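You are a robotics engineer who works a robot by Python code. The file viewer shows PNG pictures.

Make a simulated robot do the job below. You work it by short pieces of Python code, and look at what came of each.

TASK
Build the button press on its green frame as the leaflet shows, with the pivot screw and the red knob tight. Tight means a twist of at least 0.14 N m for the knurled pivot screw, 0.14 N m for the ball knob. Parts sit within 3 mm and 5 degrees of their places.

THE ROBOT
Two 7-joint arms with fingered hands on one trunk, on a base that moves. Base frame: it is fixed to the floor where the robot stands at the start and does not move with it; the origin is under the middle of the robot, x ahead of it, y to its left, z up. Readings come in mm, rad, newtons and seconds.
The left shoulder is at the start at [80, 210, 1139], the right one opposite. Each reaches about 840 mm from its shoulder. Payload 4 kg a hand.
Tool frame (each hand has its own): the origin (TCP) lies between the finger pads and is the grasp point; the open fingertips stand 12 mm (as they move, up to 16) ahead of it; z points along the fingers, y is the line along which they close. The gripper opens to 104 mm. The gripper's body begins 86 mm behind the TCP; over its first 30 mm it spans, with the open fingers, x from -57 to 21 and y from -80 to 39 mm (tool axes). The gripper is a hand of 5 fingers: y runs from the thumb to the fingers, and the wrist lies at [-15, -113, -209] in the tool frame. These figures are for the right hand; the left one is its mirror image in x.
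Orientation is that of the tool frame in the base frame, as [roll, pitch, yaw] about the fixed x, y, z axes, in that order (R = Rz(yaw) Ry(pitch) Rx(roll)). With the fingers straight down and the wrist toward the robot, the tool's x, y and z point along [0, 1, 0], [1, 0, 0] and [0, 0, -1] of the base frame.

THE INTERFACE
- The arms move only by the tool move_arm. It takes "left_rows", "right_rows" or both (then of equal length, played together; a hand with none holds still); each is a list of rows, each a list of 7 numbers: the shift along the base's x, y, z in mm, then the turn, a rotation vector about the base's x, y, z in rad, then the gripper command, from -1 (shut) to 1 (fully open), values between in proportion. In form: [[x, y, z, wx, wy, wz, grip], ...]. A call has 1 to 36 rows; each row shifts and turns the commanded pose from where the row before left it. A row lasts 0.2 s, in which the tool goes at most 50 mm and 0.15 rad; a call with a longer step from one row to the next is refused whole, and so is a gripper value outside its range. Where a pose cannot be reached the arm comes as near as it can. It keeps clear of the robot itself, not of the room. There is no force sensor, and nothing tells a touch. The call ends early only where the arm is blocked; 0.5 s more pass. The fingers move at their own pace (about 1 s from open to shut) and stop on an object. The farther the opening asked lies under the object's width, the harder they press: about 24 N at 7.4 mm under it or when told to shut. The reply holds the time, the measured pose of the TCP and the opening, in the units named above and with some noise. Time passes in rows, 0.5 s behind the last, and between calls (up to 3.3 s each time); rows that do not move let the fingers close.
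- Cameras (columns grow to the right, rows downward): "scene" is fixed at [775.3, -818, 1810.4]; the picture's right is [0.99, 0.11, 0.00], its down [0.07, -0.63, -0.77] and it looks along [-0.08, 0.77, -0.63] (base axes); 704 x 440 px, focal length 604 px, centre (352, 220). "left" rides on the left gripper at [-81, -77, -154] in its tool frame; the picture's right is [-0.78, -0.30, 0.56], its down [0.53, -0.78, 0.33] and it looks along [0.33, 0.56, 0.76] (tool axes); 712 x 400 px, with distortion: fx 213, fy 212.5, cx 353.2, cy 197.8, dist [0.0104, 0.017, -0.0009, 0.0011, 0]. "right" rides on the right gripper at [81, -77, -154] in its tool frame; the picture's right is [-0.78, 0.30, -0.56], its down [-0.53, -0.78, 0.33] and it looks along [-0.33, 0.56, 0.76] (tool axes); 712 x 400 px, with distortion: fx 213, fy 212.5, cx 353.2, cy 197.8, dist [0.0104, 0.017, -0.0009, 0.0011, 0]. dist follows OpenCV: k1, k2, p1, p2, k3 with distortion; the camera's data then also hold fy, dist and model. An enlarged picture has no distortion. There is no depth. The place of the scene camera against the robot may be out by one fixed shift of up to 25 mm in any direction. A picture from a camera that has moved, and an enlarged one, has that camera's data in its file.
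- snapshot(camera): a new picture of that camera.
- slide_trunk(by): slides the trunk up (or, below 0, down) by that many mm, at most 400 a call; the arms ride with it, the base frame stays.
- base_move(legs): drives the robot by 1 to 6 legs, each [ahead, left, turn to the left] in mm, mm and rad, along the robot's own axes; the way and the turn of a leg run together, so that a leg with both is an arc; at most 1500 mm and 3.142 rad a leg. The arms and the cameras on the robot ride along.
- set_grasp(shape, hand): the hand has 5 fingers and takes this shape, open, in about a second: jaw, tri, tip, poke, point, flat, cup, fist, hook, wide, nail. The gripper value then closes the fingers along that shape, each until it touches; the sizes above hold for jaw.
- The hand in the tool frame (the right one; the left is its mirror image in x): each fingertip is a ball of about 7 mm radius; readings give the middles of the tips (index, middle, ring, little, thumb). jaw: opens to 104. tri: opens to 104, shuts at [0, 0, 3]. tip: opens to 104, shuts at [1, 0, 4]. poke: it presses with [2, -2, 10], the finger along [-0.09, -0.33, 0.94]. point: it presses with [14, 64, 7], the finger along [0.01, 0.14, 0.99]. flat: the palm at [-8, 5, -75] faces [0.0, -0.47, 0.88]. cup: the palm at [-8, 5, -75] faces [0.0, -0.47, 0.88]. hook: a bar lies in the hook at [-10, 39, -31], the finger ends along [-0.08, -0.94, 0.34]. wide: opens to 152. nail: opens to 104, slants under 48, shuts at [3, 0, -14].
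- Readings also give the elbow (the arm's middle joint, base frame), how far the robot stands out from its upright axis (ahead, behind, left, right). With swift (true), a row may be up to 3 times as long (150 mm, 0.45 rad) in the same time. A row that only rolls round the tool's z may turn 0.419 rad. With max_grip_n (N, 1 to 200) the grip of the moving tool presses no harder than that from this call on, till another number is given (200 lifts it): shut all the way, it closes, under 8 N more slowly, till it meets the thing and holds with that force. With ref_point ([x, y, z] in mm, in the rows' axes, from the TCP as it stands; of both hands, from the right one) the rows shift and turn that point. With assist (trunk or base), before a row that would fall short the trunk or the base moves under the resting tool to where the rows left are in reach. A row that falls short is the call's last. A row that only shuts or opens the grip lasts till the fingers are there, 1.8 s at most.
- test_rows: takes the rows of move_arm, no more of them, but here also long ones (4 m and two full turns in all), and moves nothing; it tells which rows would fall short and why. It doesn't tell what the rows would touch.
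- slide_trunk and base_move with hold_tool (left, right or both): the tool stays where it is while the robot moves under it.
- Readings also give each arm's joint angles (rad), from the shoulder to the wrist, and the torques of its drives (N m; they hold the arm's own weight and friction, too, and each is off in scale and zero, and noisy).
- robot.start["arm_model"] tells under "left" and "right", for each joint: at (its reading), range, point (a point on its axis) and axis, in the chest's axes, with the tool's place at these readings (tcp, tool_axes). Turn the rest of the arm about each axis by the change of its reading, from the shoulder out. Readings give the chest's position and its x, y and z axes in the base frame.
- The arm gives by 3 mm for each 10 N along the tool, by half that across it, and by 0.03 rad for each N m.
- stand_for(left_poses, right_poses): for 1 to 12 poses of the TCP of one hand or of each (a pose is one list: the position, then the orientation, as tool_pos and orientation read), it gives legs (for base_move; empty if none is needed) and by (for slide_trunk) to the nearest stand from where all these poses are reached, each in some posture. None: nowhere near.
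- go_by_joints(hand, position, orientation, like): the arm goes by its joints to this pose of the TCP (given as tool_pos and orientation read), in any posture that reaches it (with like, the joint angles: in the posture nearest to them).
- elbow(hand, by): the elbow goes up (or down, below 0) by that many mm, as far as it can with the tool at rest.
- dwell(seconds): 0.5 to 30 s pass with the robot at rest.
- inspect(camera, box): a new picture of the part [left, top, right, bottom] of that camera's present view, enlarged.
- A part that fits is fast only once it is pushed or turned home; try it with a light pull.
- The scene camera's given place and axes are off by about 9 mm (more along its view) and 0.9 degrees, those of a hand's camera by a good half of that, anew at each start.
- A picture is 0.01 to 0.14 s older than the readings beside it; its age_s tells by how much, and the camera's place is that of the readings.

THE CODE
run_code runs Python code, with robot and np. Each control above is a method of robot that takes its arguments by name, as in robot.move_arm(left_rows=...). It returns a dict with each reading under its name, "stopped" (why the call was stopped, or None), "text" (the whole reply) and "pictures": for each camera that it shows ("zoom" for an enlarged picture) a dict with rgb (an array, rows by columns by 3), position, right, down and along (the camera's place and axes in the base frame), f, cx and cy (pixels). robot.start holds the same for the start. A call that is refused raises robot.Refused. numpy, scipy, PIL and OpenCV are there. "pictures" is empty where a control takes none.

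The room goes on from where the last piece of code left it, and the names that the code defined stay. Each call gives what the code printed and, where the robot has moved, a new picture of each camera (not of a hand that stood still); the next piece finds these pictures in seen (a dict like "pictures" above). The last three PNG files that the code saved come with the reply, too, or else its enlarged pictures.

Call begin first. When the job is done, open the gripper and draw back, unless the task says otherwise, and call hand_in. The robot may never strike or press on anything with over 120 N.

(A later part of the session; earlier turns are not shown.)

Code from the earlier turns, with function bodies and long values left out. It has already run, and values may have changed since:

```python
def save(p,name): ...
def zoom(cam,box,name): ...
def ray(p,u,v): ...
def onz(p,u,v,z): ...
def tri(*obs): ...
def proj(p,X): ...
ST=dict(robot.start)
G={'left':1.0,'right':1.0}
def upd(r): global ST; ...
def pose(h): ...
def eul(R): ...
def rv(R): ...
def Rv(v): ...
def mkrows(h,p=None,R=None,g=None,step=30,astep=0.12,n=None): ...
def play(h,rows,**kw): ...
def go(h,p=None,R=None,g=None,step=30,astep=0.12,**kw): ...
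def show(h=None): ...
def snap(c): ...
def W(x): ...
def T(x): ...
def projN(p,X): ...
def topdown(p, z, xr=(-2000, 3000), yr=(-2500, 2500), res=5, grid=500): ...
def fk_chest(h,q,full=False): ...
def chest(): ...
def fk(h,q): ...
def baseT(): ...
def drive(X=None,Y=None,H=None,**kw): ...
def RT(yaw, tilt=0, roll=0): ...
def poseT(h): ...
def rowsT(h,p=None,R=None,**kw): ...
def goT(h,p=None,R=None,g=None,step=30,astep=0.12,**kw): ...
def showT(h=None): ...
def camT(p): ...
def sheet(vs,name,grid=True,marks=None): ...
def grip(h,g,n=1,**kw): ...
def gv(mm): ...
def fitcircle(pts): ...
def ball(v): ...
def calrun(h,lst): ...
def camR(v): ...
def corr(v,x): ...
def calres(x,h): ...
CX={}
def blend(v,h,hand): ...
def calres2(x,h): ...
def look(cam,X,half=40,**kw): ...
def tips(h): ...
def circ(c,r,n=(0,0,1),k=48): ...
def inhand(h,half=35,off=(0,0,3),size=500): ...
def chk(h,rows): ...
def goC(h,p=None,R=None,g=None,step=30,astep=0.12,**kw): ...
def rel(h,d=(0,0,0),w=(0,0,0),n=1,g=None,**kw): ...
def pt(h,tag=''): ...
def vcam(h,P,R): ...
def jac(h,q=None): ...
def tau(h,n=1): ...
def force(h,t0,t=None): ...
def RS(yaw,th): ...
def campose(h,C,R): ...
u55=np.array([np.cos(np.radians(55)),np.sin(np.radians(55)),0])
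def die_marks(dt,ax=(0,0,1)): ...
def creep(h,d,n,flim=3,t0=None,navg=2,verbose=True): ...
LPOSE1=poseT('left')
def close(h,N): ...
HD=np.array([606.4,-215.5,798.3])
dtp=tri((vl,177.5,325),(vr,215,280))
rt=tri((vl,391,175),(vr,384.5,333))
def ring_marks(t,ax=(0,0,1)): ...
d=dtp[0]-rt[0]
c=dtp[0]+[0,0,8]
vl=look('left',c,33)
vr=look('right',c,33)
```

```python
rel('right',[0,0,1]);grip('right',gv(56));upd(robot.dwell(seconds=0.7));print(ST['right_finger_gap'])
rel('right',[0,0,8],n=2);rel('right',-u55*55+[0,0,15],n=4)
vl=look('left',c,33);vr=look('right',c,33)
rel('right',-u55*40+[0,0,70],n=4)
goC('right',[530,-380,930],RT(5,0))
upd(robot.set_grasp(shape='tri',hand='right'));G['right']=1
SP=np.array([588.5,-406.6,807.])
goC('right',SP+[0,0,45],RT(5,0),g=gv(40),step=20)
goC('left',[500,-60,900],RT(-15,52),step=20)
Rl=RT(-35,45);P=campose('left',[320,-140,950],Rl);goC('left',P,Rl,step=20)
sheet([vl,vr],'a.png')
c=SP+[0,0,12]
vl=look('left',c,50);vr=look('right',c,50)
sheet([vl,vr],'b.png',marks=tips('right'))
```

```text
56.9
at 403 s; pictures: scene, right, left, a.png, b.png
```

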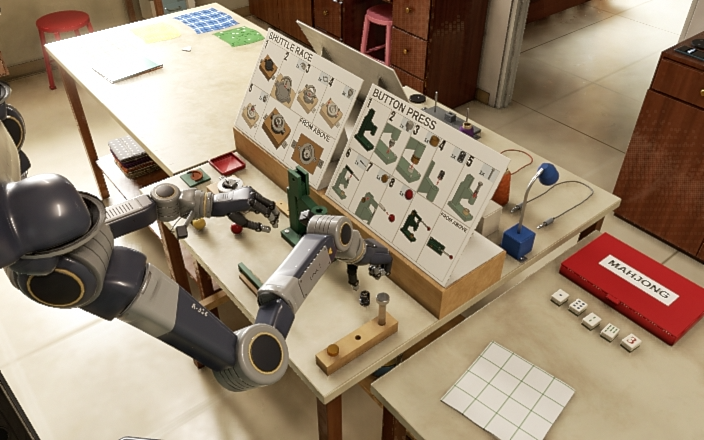

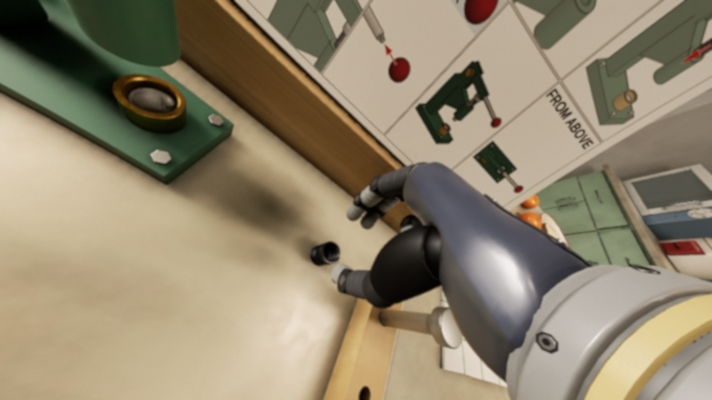

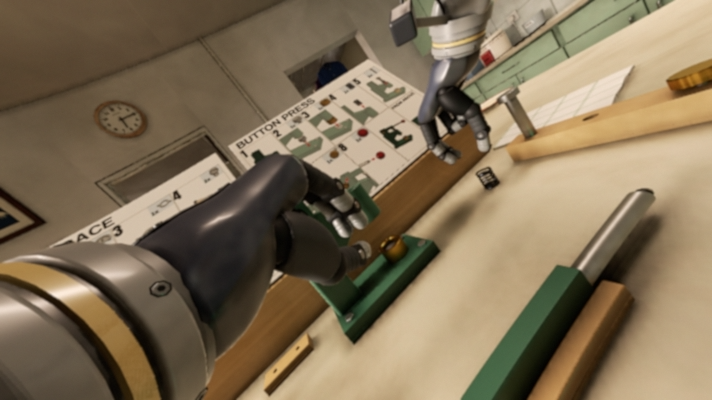

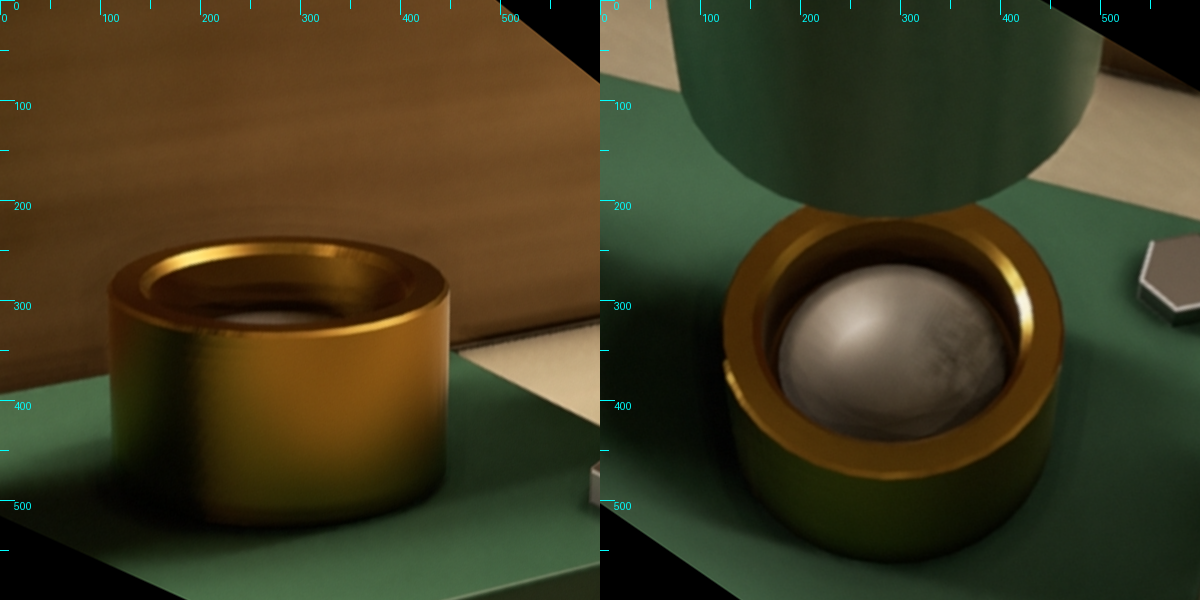

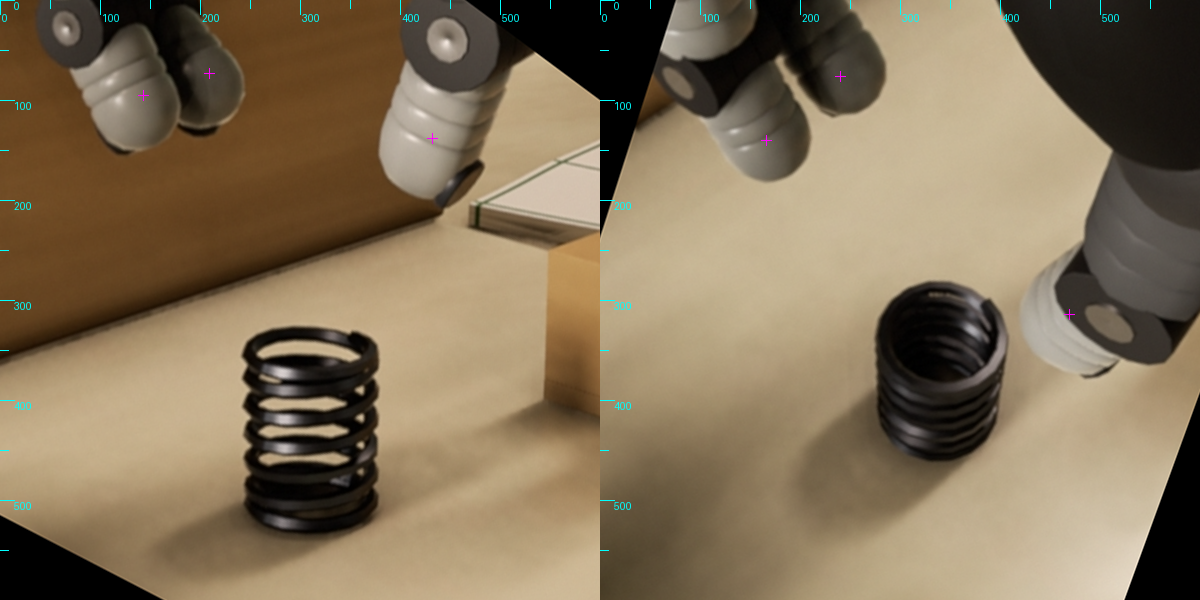

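```python
a=tri((vl,136,108),(vr,168,140));m=tri((vl,201,86),(vr,243,75));b=tri((vl,427,151),(vr,471,320));t=tri((vl,311,351),(vr,342,339));print(a,m,b,t)
mid=((a[0]+m[0])/2+b[0])/2
d=t[0]-[0,0,9]-mid+poseT('right')[1][:,1]*1.2;print(d)
rel('right',[d[0],d[1],d[2]+22],n=3);rel('right',[0,0,-22],n=3);pt('right')
c=t[0]-[0,0,7]
vl=look('left',c,40);vr=look('right',c,40)
sheet([vl,vr],'a.png')
```

```text
(array([ 618.13, -397.17,  845.51]), array([0.61, 0.61])) (array([ 620.41, -414.56,  845.69]), array([0.82, 0.82])) (array([ 562.48, -408.78,  846.82]), array([0.65, 0.65])) (array([ 588.25, -408.88,  806.43]), array([0.67, 0.67]))
[ -1.43  -1.46 -48.78]
 [ 587.89 -408.57  804.2 ] gap 40.3 tau [0.21, 12.09, 2.93, 4.84, -0.15, 0.92, 0.1]
at 405 s; pictures: scene, right, a.png
```

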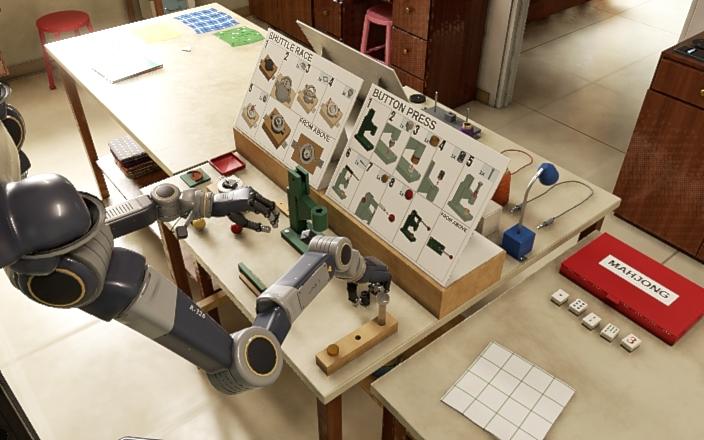

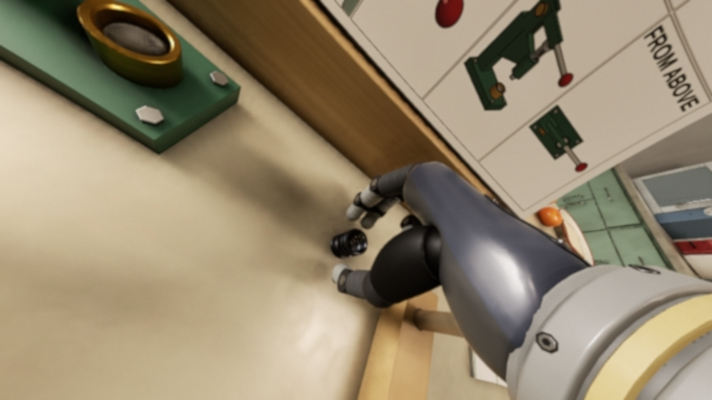

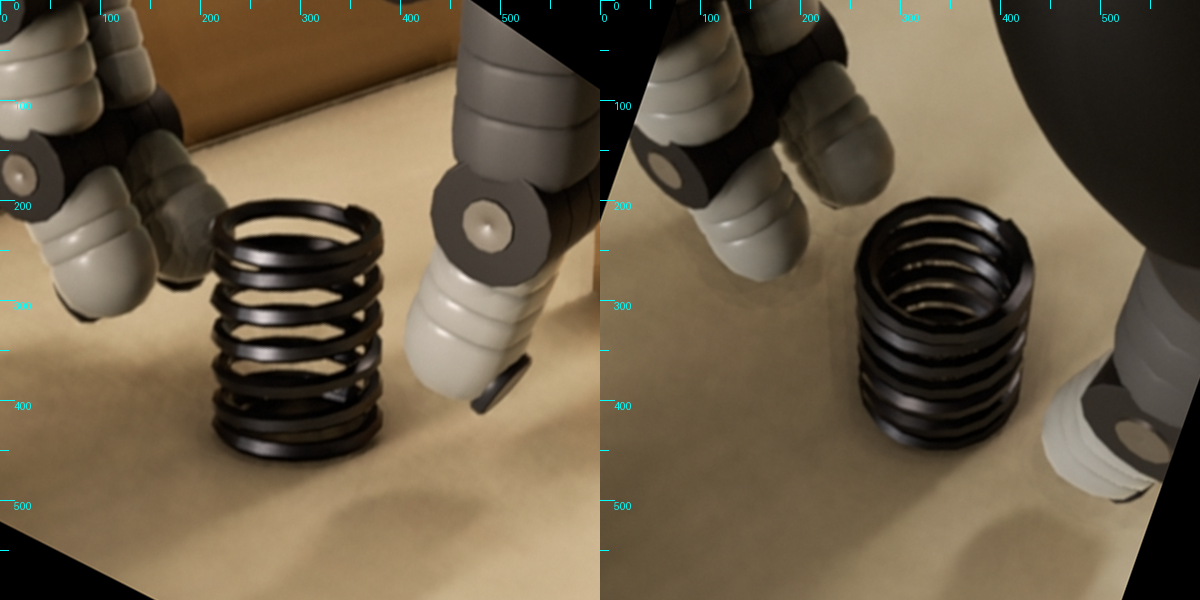

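```python
a=tri((vl,105,266),(vr,160,232));m=tri((vl,182,232),(vr,246,160));b=tri((vl,463,343),(vr,503,440));t=tri((vl,297,233),(vr,343,267));print(a,m,b,t)
mid=((a[0]+m[0])/2+b[0])/2
d=t[0]-[0,0,9]-mid-poseT('right')[1][:,1]*0.0;print(d)
if np.linalg.norm(d)<4:
    rel('right',d);close('right',6);pt('right');ZSP=poseT('right')[0][2]
    v1=look('left',c,40)
    rel('right',[0,0,10],n=3);rel('right',[0,0,35],n=3);pt('right')
    vl=look('left',c+[0,0,45],35);vr=look('right',c+[0,0,45],35)
    sheet([v1,vl,vr],'a.png')
```

```text
(array([ 617.31, -400.09,  796.36]), array([0.48, 0.48])) (array([ 620.52, -418.33,  795.57]), array([0.97, 0.97])) (array([ 560.37, -411.24,  798.29]), array([1.1, 1.1])) (array([ 590.64, -411.05,  805.3 ]), array([0.65, 0.65]))
[ 1.   -0.83 -0.83]
gap 16.2 [[9.7, 13.8, 4.1], [-9.2, 13.0, 3.3], [-24.5, -4.0, -64.6], [-38.1, -6.1, -69.9], [1.0, -18.6, 3.3]]
 [ 587.68 -408.21  801.3 ] gap 16.2 tau [-0.17, 12.5, 3.24, 5.22, -0.21, 0.85, 0.05]
 [ 589.02 -409.56  847.7 ] gap 14.9 tau [-0.84, 12.99, 3.49, 4.64, -0.15, 0.82, 0.1]
at 410 s; pictures: scene, right, a.png
```

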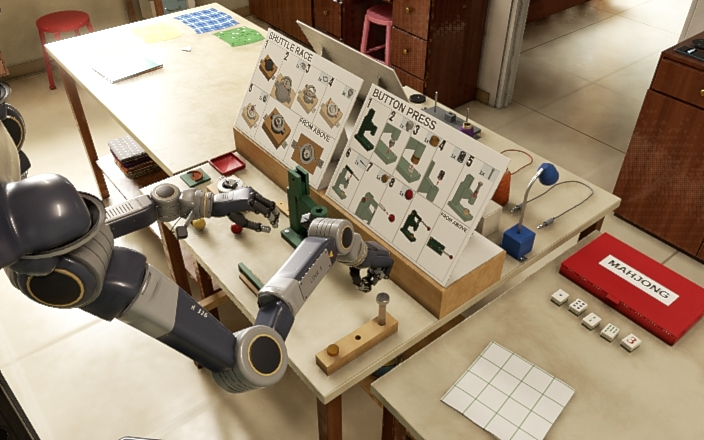

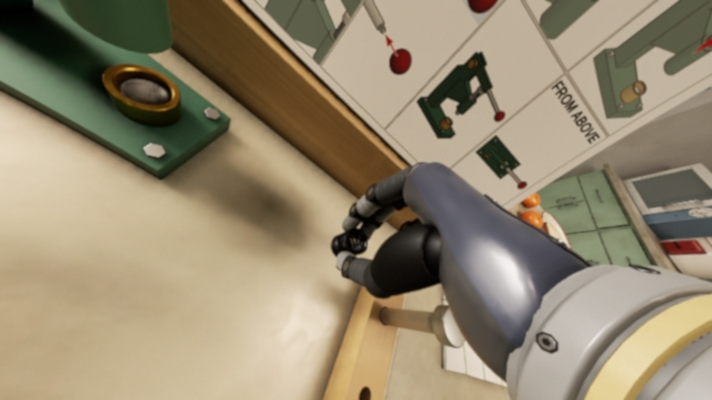

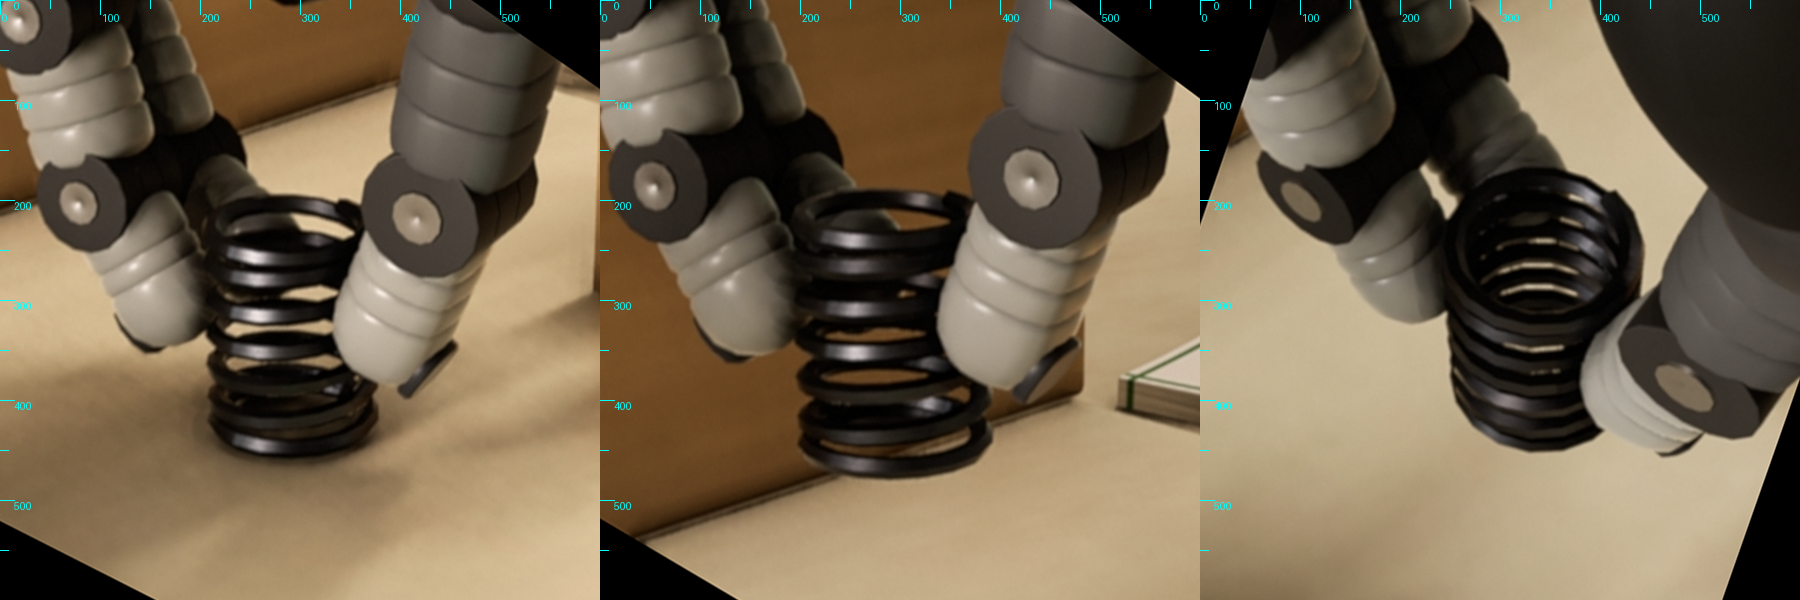

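```python
rel('right',[0,0,50],n=2)
upd(robot.slide_trunk(by=80))
Rl=RT(-8,55);P=campose('left',[365,-90,1000],Rl);goC('left',[490,-60,980],RT(-15,52),step=20);goC('left',P,Rl,step=20)
GT=np.array([607,-215,919.])
goC('right',GT+[0,-45,38],RT(5,0),step=20);showT()
c=GT+[0,-20,12]
vl=look('left',c,50);vr=look('right',c,50);vs=look('scene',c,50)
sheet([vl,vr,vs],'a.png')
```

```text
left T [545.75 -29.98 973.  ] x [0.14 0.99 0.  ] y [ 0.57 -0.08  0.82] z [ 0.81 -0.11 -0.57] gap 11.9 
  q [0.691, -0.021, -0.529, 1.407, 2.175, -0.367, -2.21] elb [  17.18  -31.89 1039.2 ] tau [0.04, 4.1, -1.22, 7.63, 0.37, -0.88, -0.06]
right T [ 608.32 -261.84  956.1 ] x [-0.08  1.    0.  ] y [ 1.    0.08 -0.  ] z [-0.  0. -1.] gap 13.7 
  q [0.133, 0.958, -1.114, 0.993, 0.403, -1.051, 0.75] elb [ 275.7  -496.32 1157.6 ] tau [-0.24, 14.25, 3.31, 4.51, -0.42, 0.67, 0.11]
baseT [ -38.61 -234.19   -0.02] chest z 1338.2 t 417.9
at 418 s; pictures: scene, right, left, a.png
```

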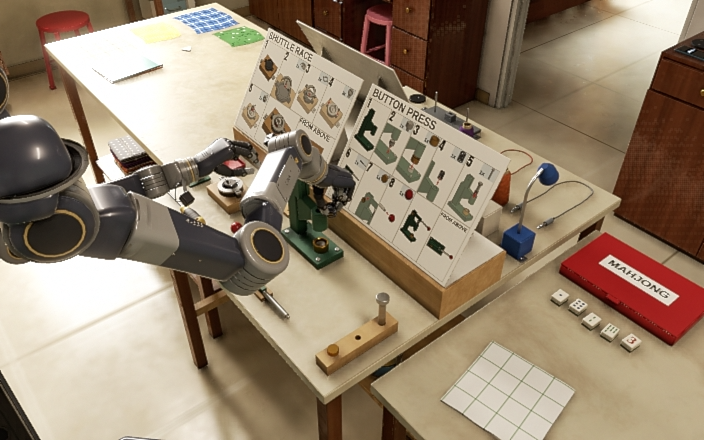

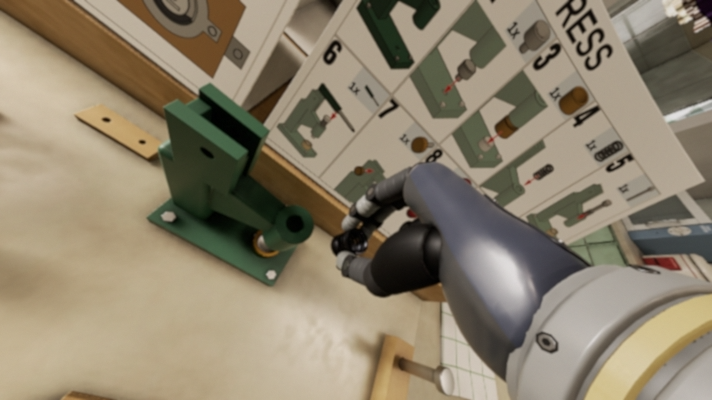

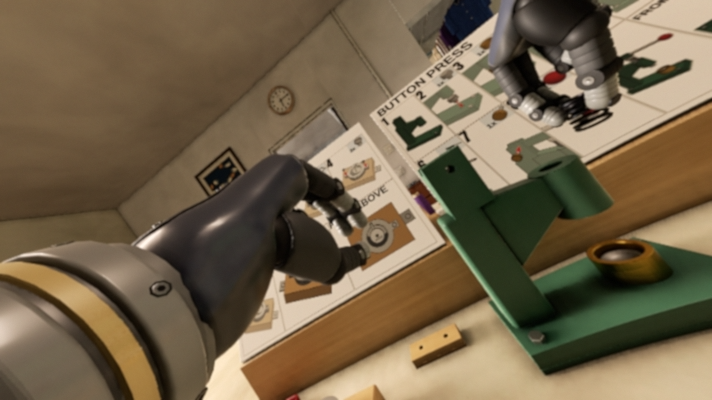

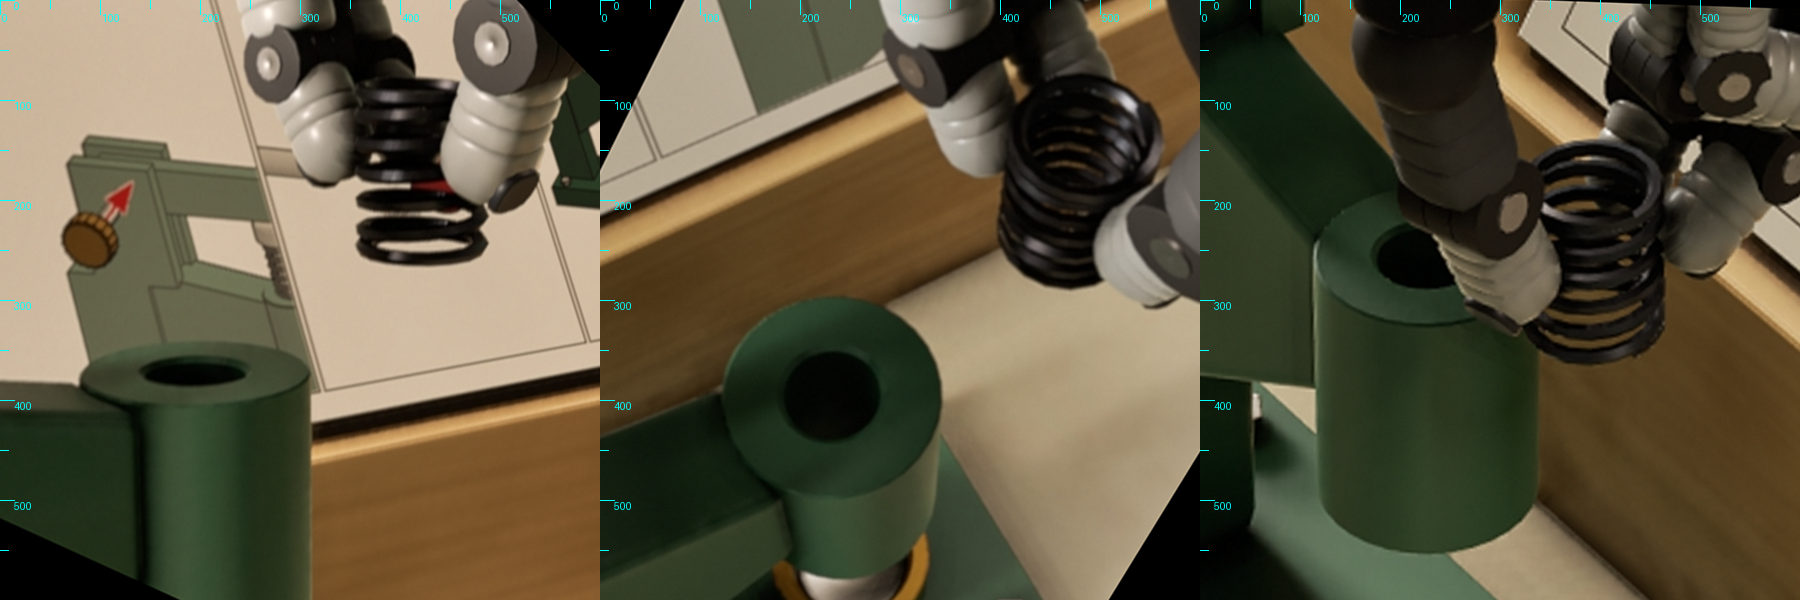

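```python
def align(v,X,uv):
    w=dict(v);d=np.array(uv,float)-proj(v,X);w['cx']=v['cx']+d[0];w['cy']=v['cy']+d[1];return w
g=tri((vl,195,373),(vr,232,396));print(g);GT=g[0]
al,ar,as_=align(vl,GT,(195,373)),align(vr,GT,(232,396)),align(vs,GT,(226,256))
print('scene shift mm',(as_['cx']-300)/6,(as_['cy']-300)/6)
top=tri((al,421,95),(ar,485,138),(as_,397,180));bot=tri((al,422,248),(as_,398,322));print(top,bot)
# keep the scene camera aligned at the guide
o,dv=ray(vs,226,256);e=GT-(o+dv*((GT-o)@dv));CX['scene'][:3]+=camR(vs).T@e
d=GT-bot[0];rel('right',[d[0],d[1],0],n=4);rel('right',[0,0,d[2]+4],n=2);pt('right')
c=GT+[0,0,12]
vl=look('left',c,30);vr=look('right',c,30);vs=look('scene',c,30)
sheet([vl,vr,vs],'a.png',marks=[circ(GT,19),circ(GT+[0,0,4],11)])
```

```text
(array([ 607.03, -214.86,  918.53]), array([0.71, 0.71]))
scene shift mm -0.8138856374236146 -6.799713146924991
(array([ 608.88, -260.67,  961.75]), array([1.19, 1.08, 1.28])) (array([ 609.12, -261.15,  933.74]), array([0.07, 0.07]))
 [ 604.65 -212.77  943.9 ] gap 14.9 tau [0.06, 14.93, 2.67, 4.52, -0.57, 0.69, 0.13]
at 420 s; pictures: scene, right, a.png
```

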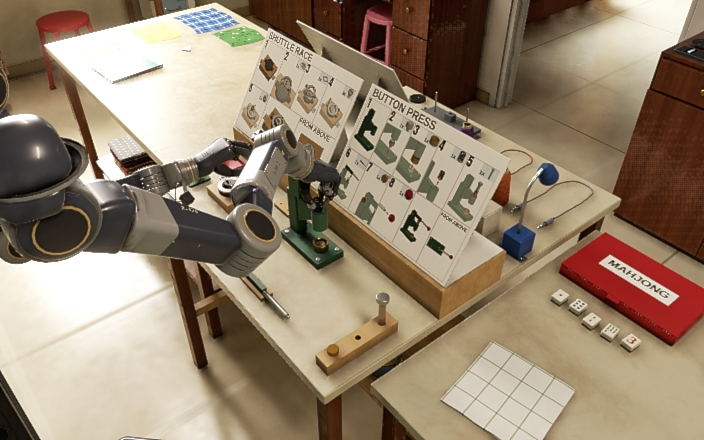

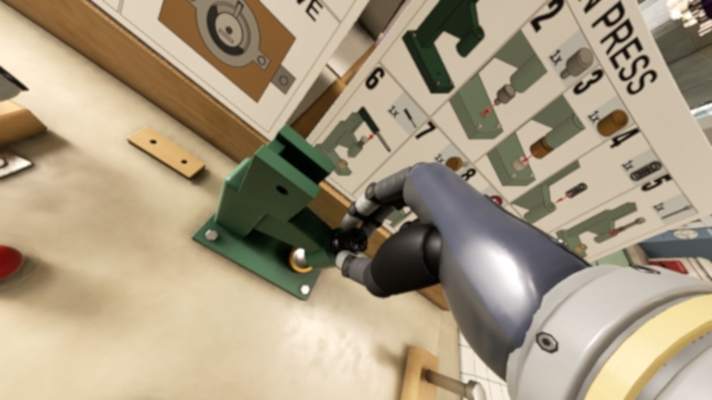

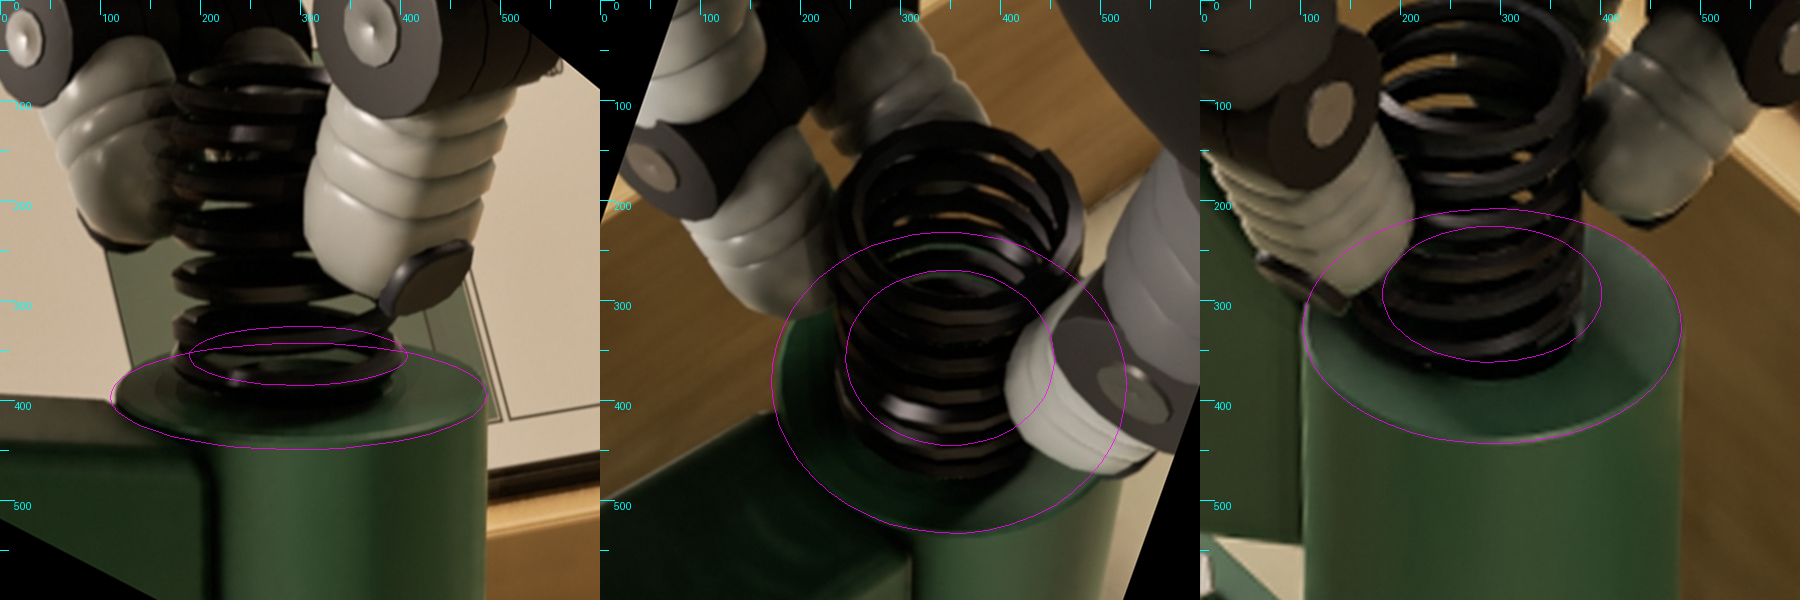

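```python
def fix2(*a):
    A=np.array([v['right'][:2] for v,m in a]);return np.r_[np.linalg.lstsq(A,np.array([m for v,m in a],float),rcond=None)[0],0]
d=fix2((vl,1.8),(vs,2.7));print(d);rel('right',d);pt('right')
def bright(v,gam=0.6):
    w=dict(v);w['rgb']=(255*(v['rgb']/255.)**gam).astype(np.uint8);return w
vl=look('left',c,30);vs=look('scene',c,30)
sheet([bright(vl),bright(vs)],'a.png')
```

```text
[ 1.37 -2.75  0.  ]
 [ 606.91 -217.44  945.  ] gap 14.9 tau [0.0, 15.64, 3.03, 3.97, -0.42, 0.7, 0.05]
at 420 s; pictures: scene, a.png
```

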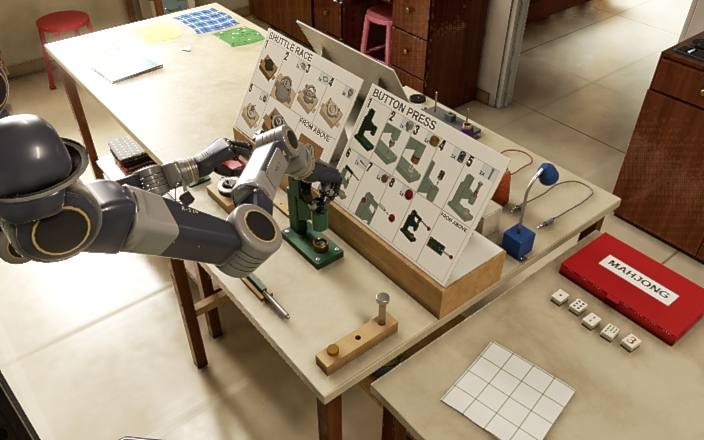

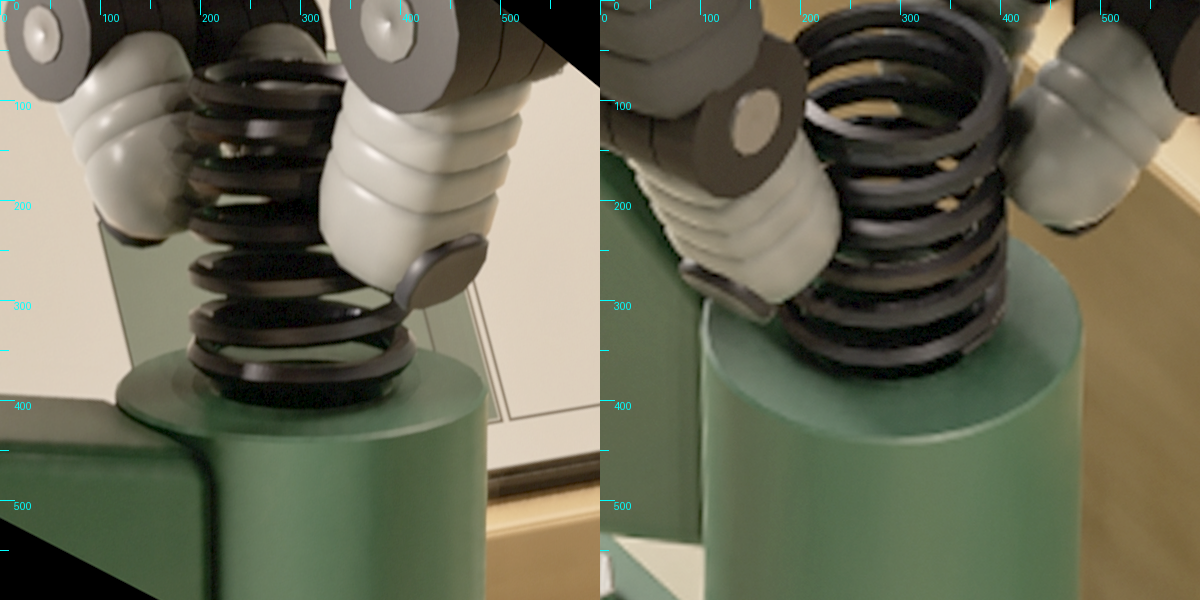

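```python
t0,n,f=creep('right',[0,0,-1.0],8,flim=1.8)
v1=look('left',c,30);v2=look('scene',c,30)
sheet([bright(v1),bright(v2)],'a.png')
```

```text
1 [ 607.48 -217.01  943.7 ] [ 0.22 -0.14 -0.12]
2 [ 606.41 -217.08  943.7 ] [ 0.39  0.16 -0.34]
3 [ 606.2  -216.59  942.1 ] [ 0.38 -0.02  0.47]
4 [ 606.06 -216.45  941.9 ] [ 0.15 -0.46  1.77]
5 [ 605.64 -217.15  942.  ] [ 0.25 -0.89  3.51]
at 426 s; pictures: scene, a.png
```

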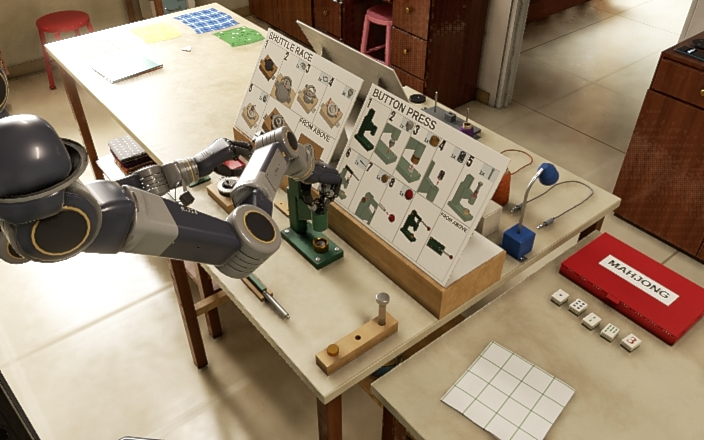

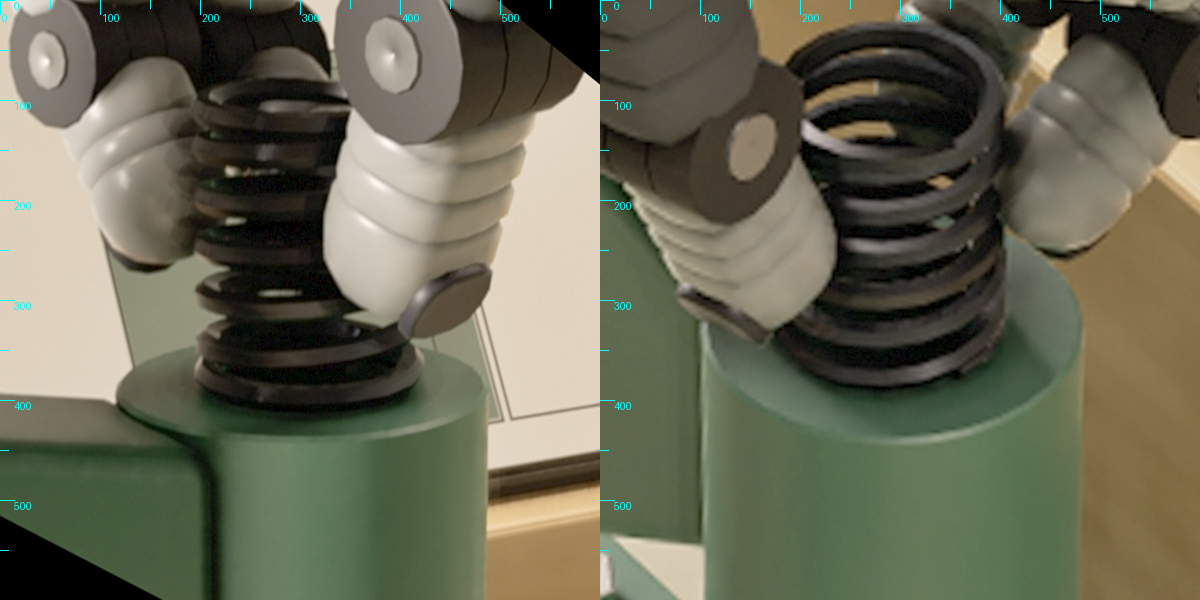

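```python
d=fix2((v1,-0.7),(v2,0.15));rel('right',[0,0,1.8]);rel('right',d);rel('right',[0,0,-0.8]);print(force('right',t0,tau('right',2)))
v1=look('left',c,30);v2=look('scene',c,30)
grip('right',-1,max_grip_n=2)
play('right',[[0,0,0,0,0,0,gv(m)] for m in(16,20,24,28,32,36,40)]);upd(robot.dwell(seconds=1));print(ST['right_finger_gap'])
rel('right',[0,0,36],n=5)
v3=look('left',c,30);v4=look('scene',c,30)
sheet([bright(v1),bright(v2)],'a.png');sheet([bright(v3),bright(v4)],'b.png')
```

```text
[-0.02 -0.02  1.17]
38.2
at 433 s; pictures: scene, right, a.png, b.png
```

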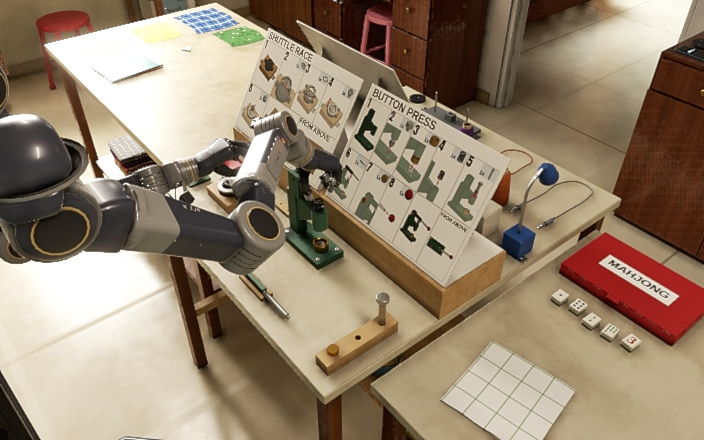

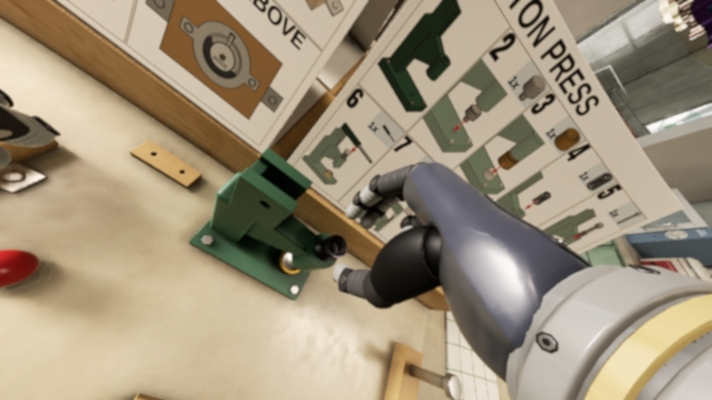

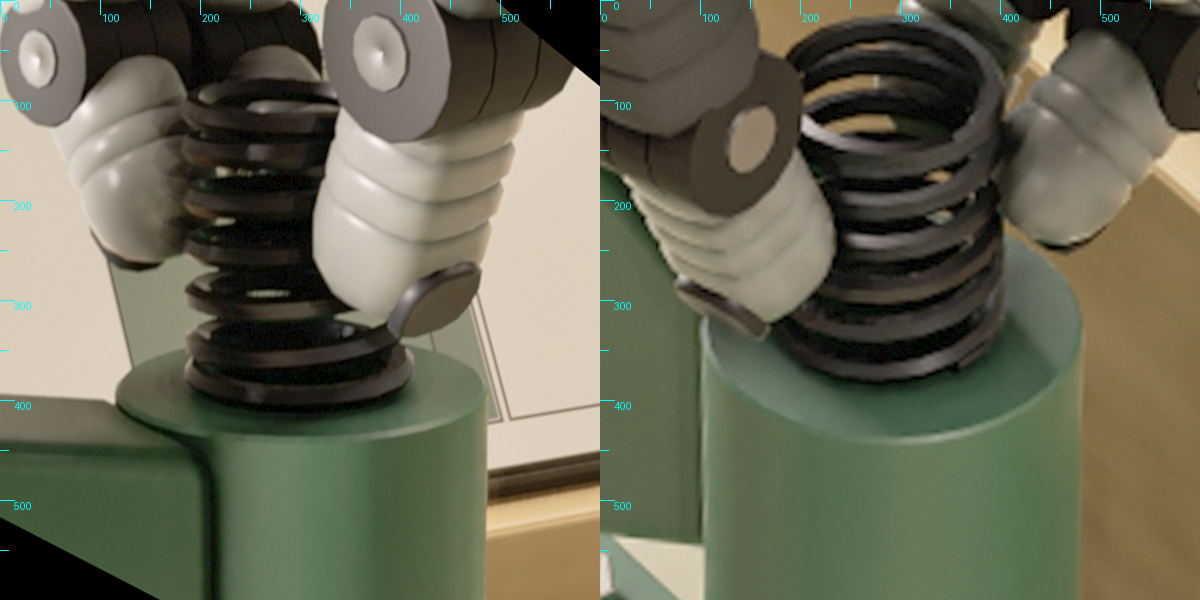

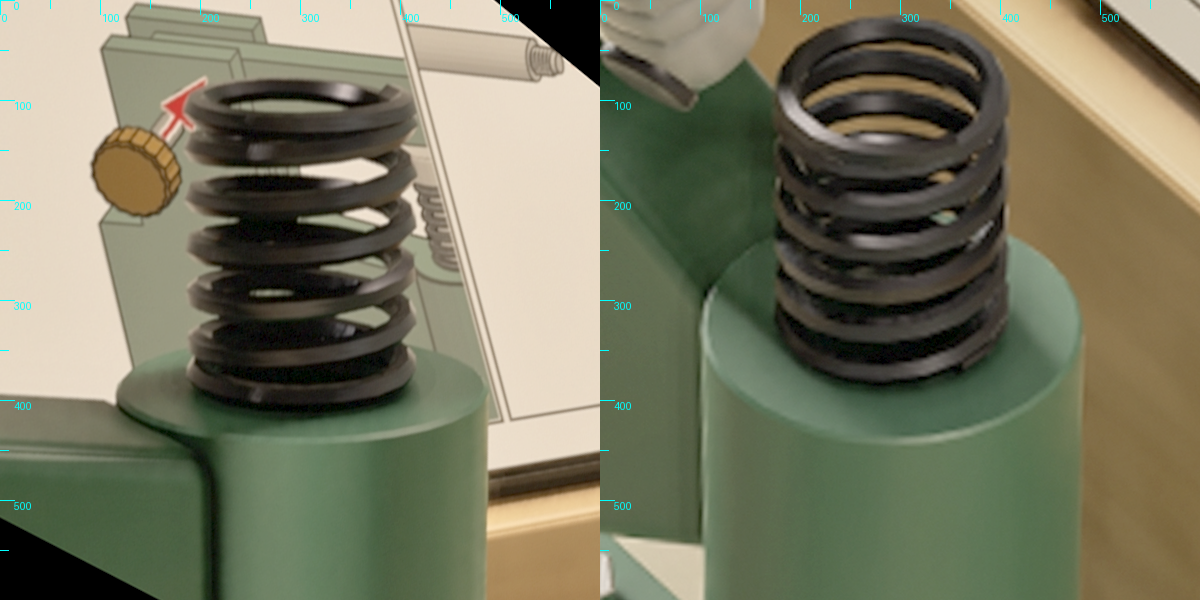

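```python
rel('right',[0,-60,20],n=3)
RM=np.array([562.,-495,886.5])
goC('right',RM+[0,0,80],RT(5,0),g=gv(46));goC('right',RM+[0,0,28],RT(5,0),step=15);pt('right')
c=RM+[0,0,10]
vr=look('right',c,45);vs=look('scene',c,45)
sheet([vr,vs],'a.png',marks=tips('right')+[circ(RM,14)])
```

```text
[ 561.87 -494.97  914.5 ] gap 43.9 tau [0.18, 11.26, 3.0, 5.49, 0.03, 0.94, 0.02]
at 438 s; pictures: scene, right, a.png
```

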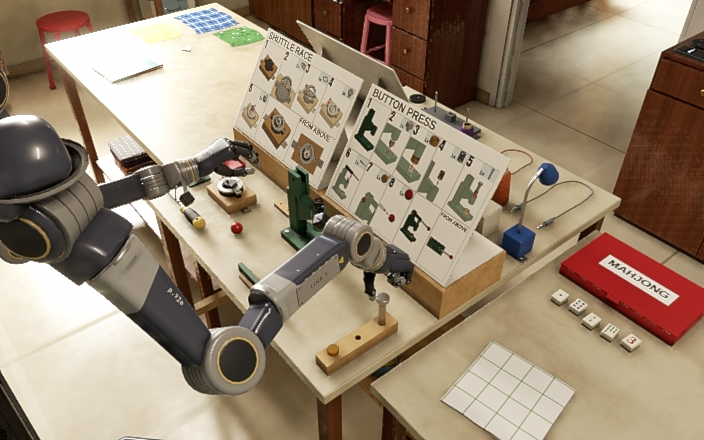

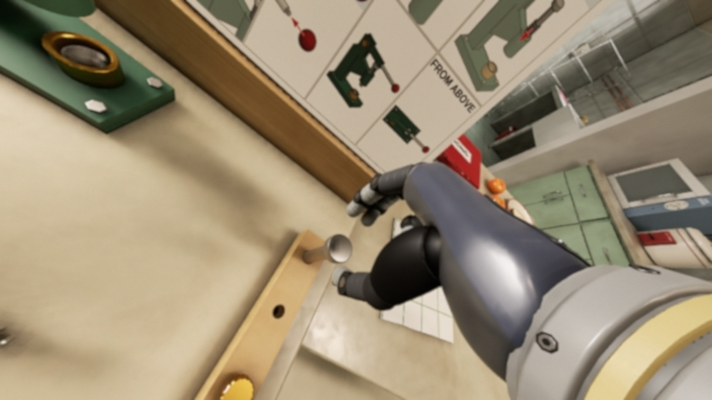

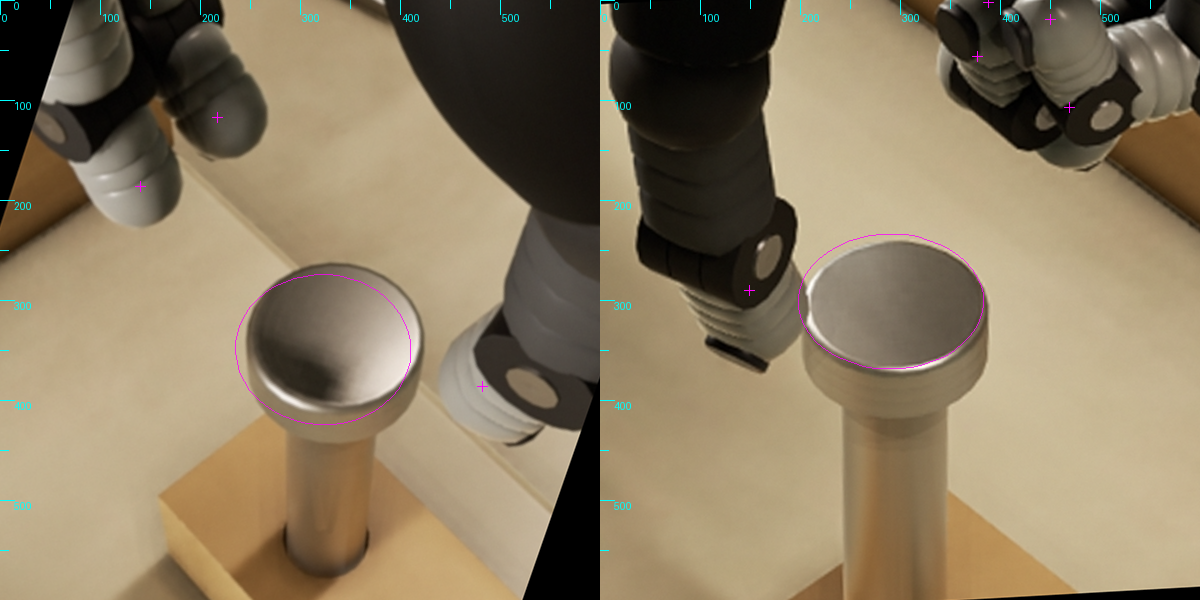

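```python
t=tri((vr,335,338),(vs,296,305));b=tri((vr,490,386),(vs,156,320));print(t,b,tips('right')[4])
P,R=poseT('right');ft=np.array(ST['right_fingertips']);print(ft)
mid=b[0]+R@(np.array([0,-1.0,3.3])-ft[4]*[0,1,1])
d=t[0]-[0,0,5]-mid;print(d)
rel('right',[d[0],d[1],d[2]+16],n=2);rel('right',[0,0,-16],n=3);pt('right')
c=t[0]-[0,0,5]
vr=look('right',c,45);vs=look('scene',c,45)
sheet([vr,vs],'a.png')
```

```text
(array([ 561.35, -496.97,  887.74]), array([0.12, 0.12])) (array([ 532.04, -498.86,  907.65]), array([0.7, 0.7])) [ 532.17 -496.48  911.34]
[[  9.1  29.8   4. ]
 [ -8.4  31.    3.9]
 [-24.9  -7.2 -56.8]
 [-36.9  -7.8 -62. ]
 [  1.  -29.7   3.3]]
[  0.71  -0.55 -24.78]
 [ 561.73 -493.42  886.9 ] gap 43.9 tau [-0.58, 10.82, 3.17, 4.9, -0.13, 1.0, 0.13]
at 440 s; pictures: scene, right, a.png
```

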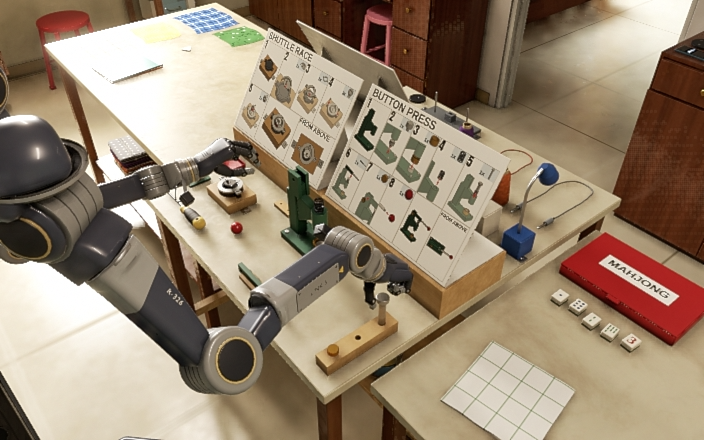

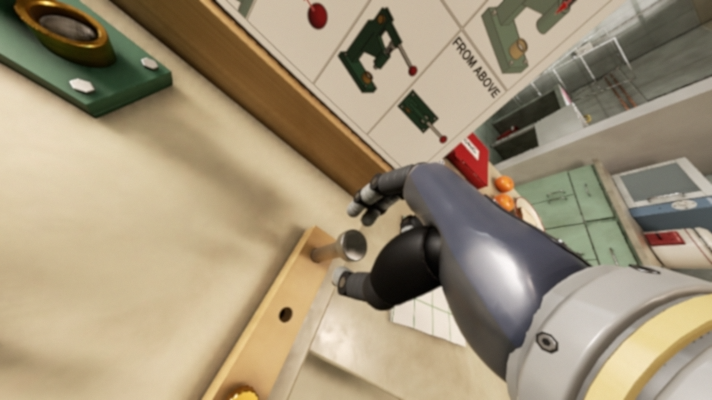

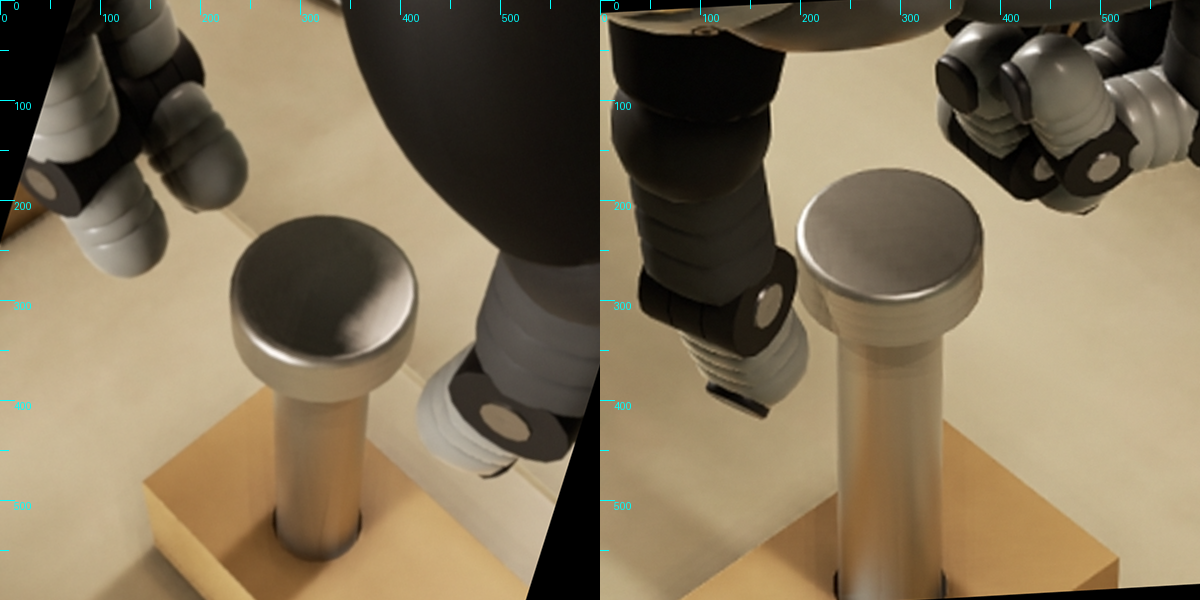

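```python
t=tri((vr,324,289),(vs,290,233));b=tri((vr,470,418),(vs,157,366));print(t,b)
P,R=poseT('right')
mid=b[0]+R@(np.array([0,-1.0,3.3])-ft[4]*[0,1,1])
d=t[0]-[0,0,5]-mid;print(d)
# check with the fingers in the right picture
for nm,uv in(('index',(123,232)),('middle',(204,170))):
    print(nm,proj(vr,mid+R@(ft[0 if nm=='index' else 1]-[0,-1,3.3])),uv)
if np.linalg.norm(d)<4.5:
    rel('right',d);t0=tau('right',2);close('right',12);pt('right');print(force('right',t0,tau('right',2)))
    v1=look('right',c,45);v2=look('scene',c,45)
    sheet([v1,v2],'a.png')
```

```text
(array([ 561.46, -496.36,  886.69]), array([0.33, 0.33])) (array([ 532.62, -498.66,  881.  ]), array([0.05, 0.05]))
[ 0.24 -0.14  0.82]
index [141.45 242.33] (123, 232)
middle [211.71 176.82] (204, 170)
gap 19.5 [[9.1, 13.9, 3.6], [-8.8, 15.1, 2.8], [-24.9, -4.4, -65.2], [-37.4, -6.7, -70.1], [0.3, -20.2, 3.1]]
 [ 561.8 -494.2  888. ] gap 19.5 tau [-0.18, 11.83, 3.27, 5.88, -0.07, 1.07, 0.06]
[ 0.01  0.21 -1.38]
at 445 s; pictures: scene, right, a.png
```

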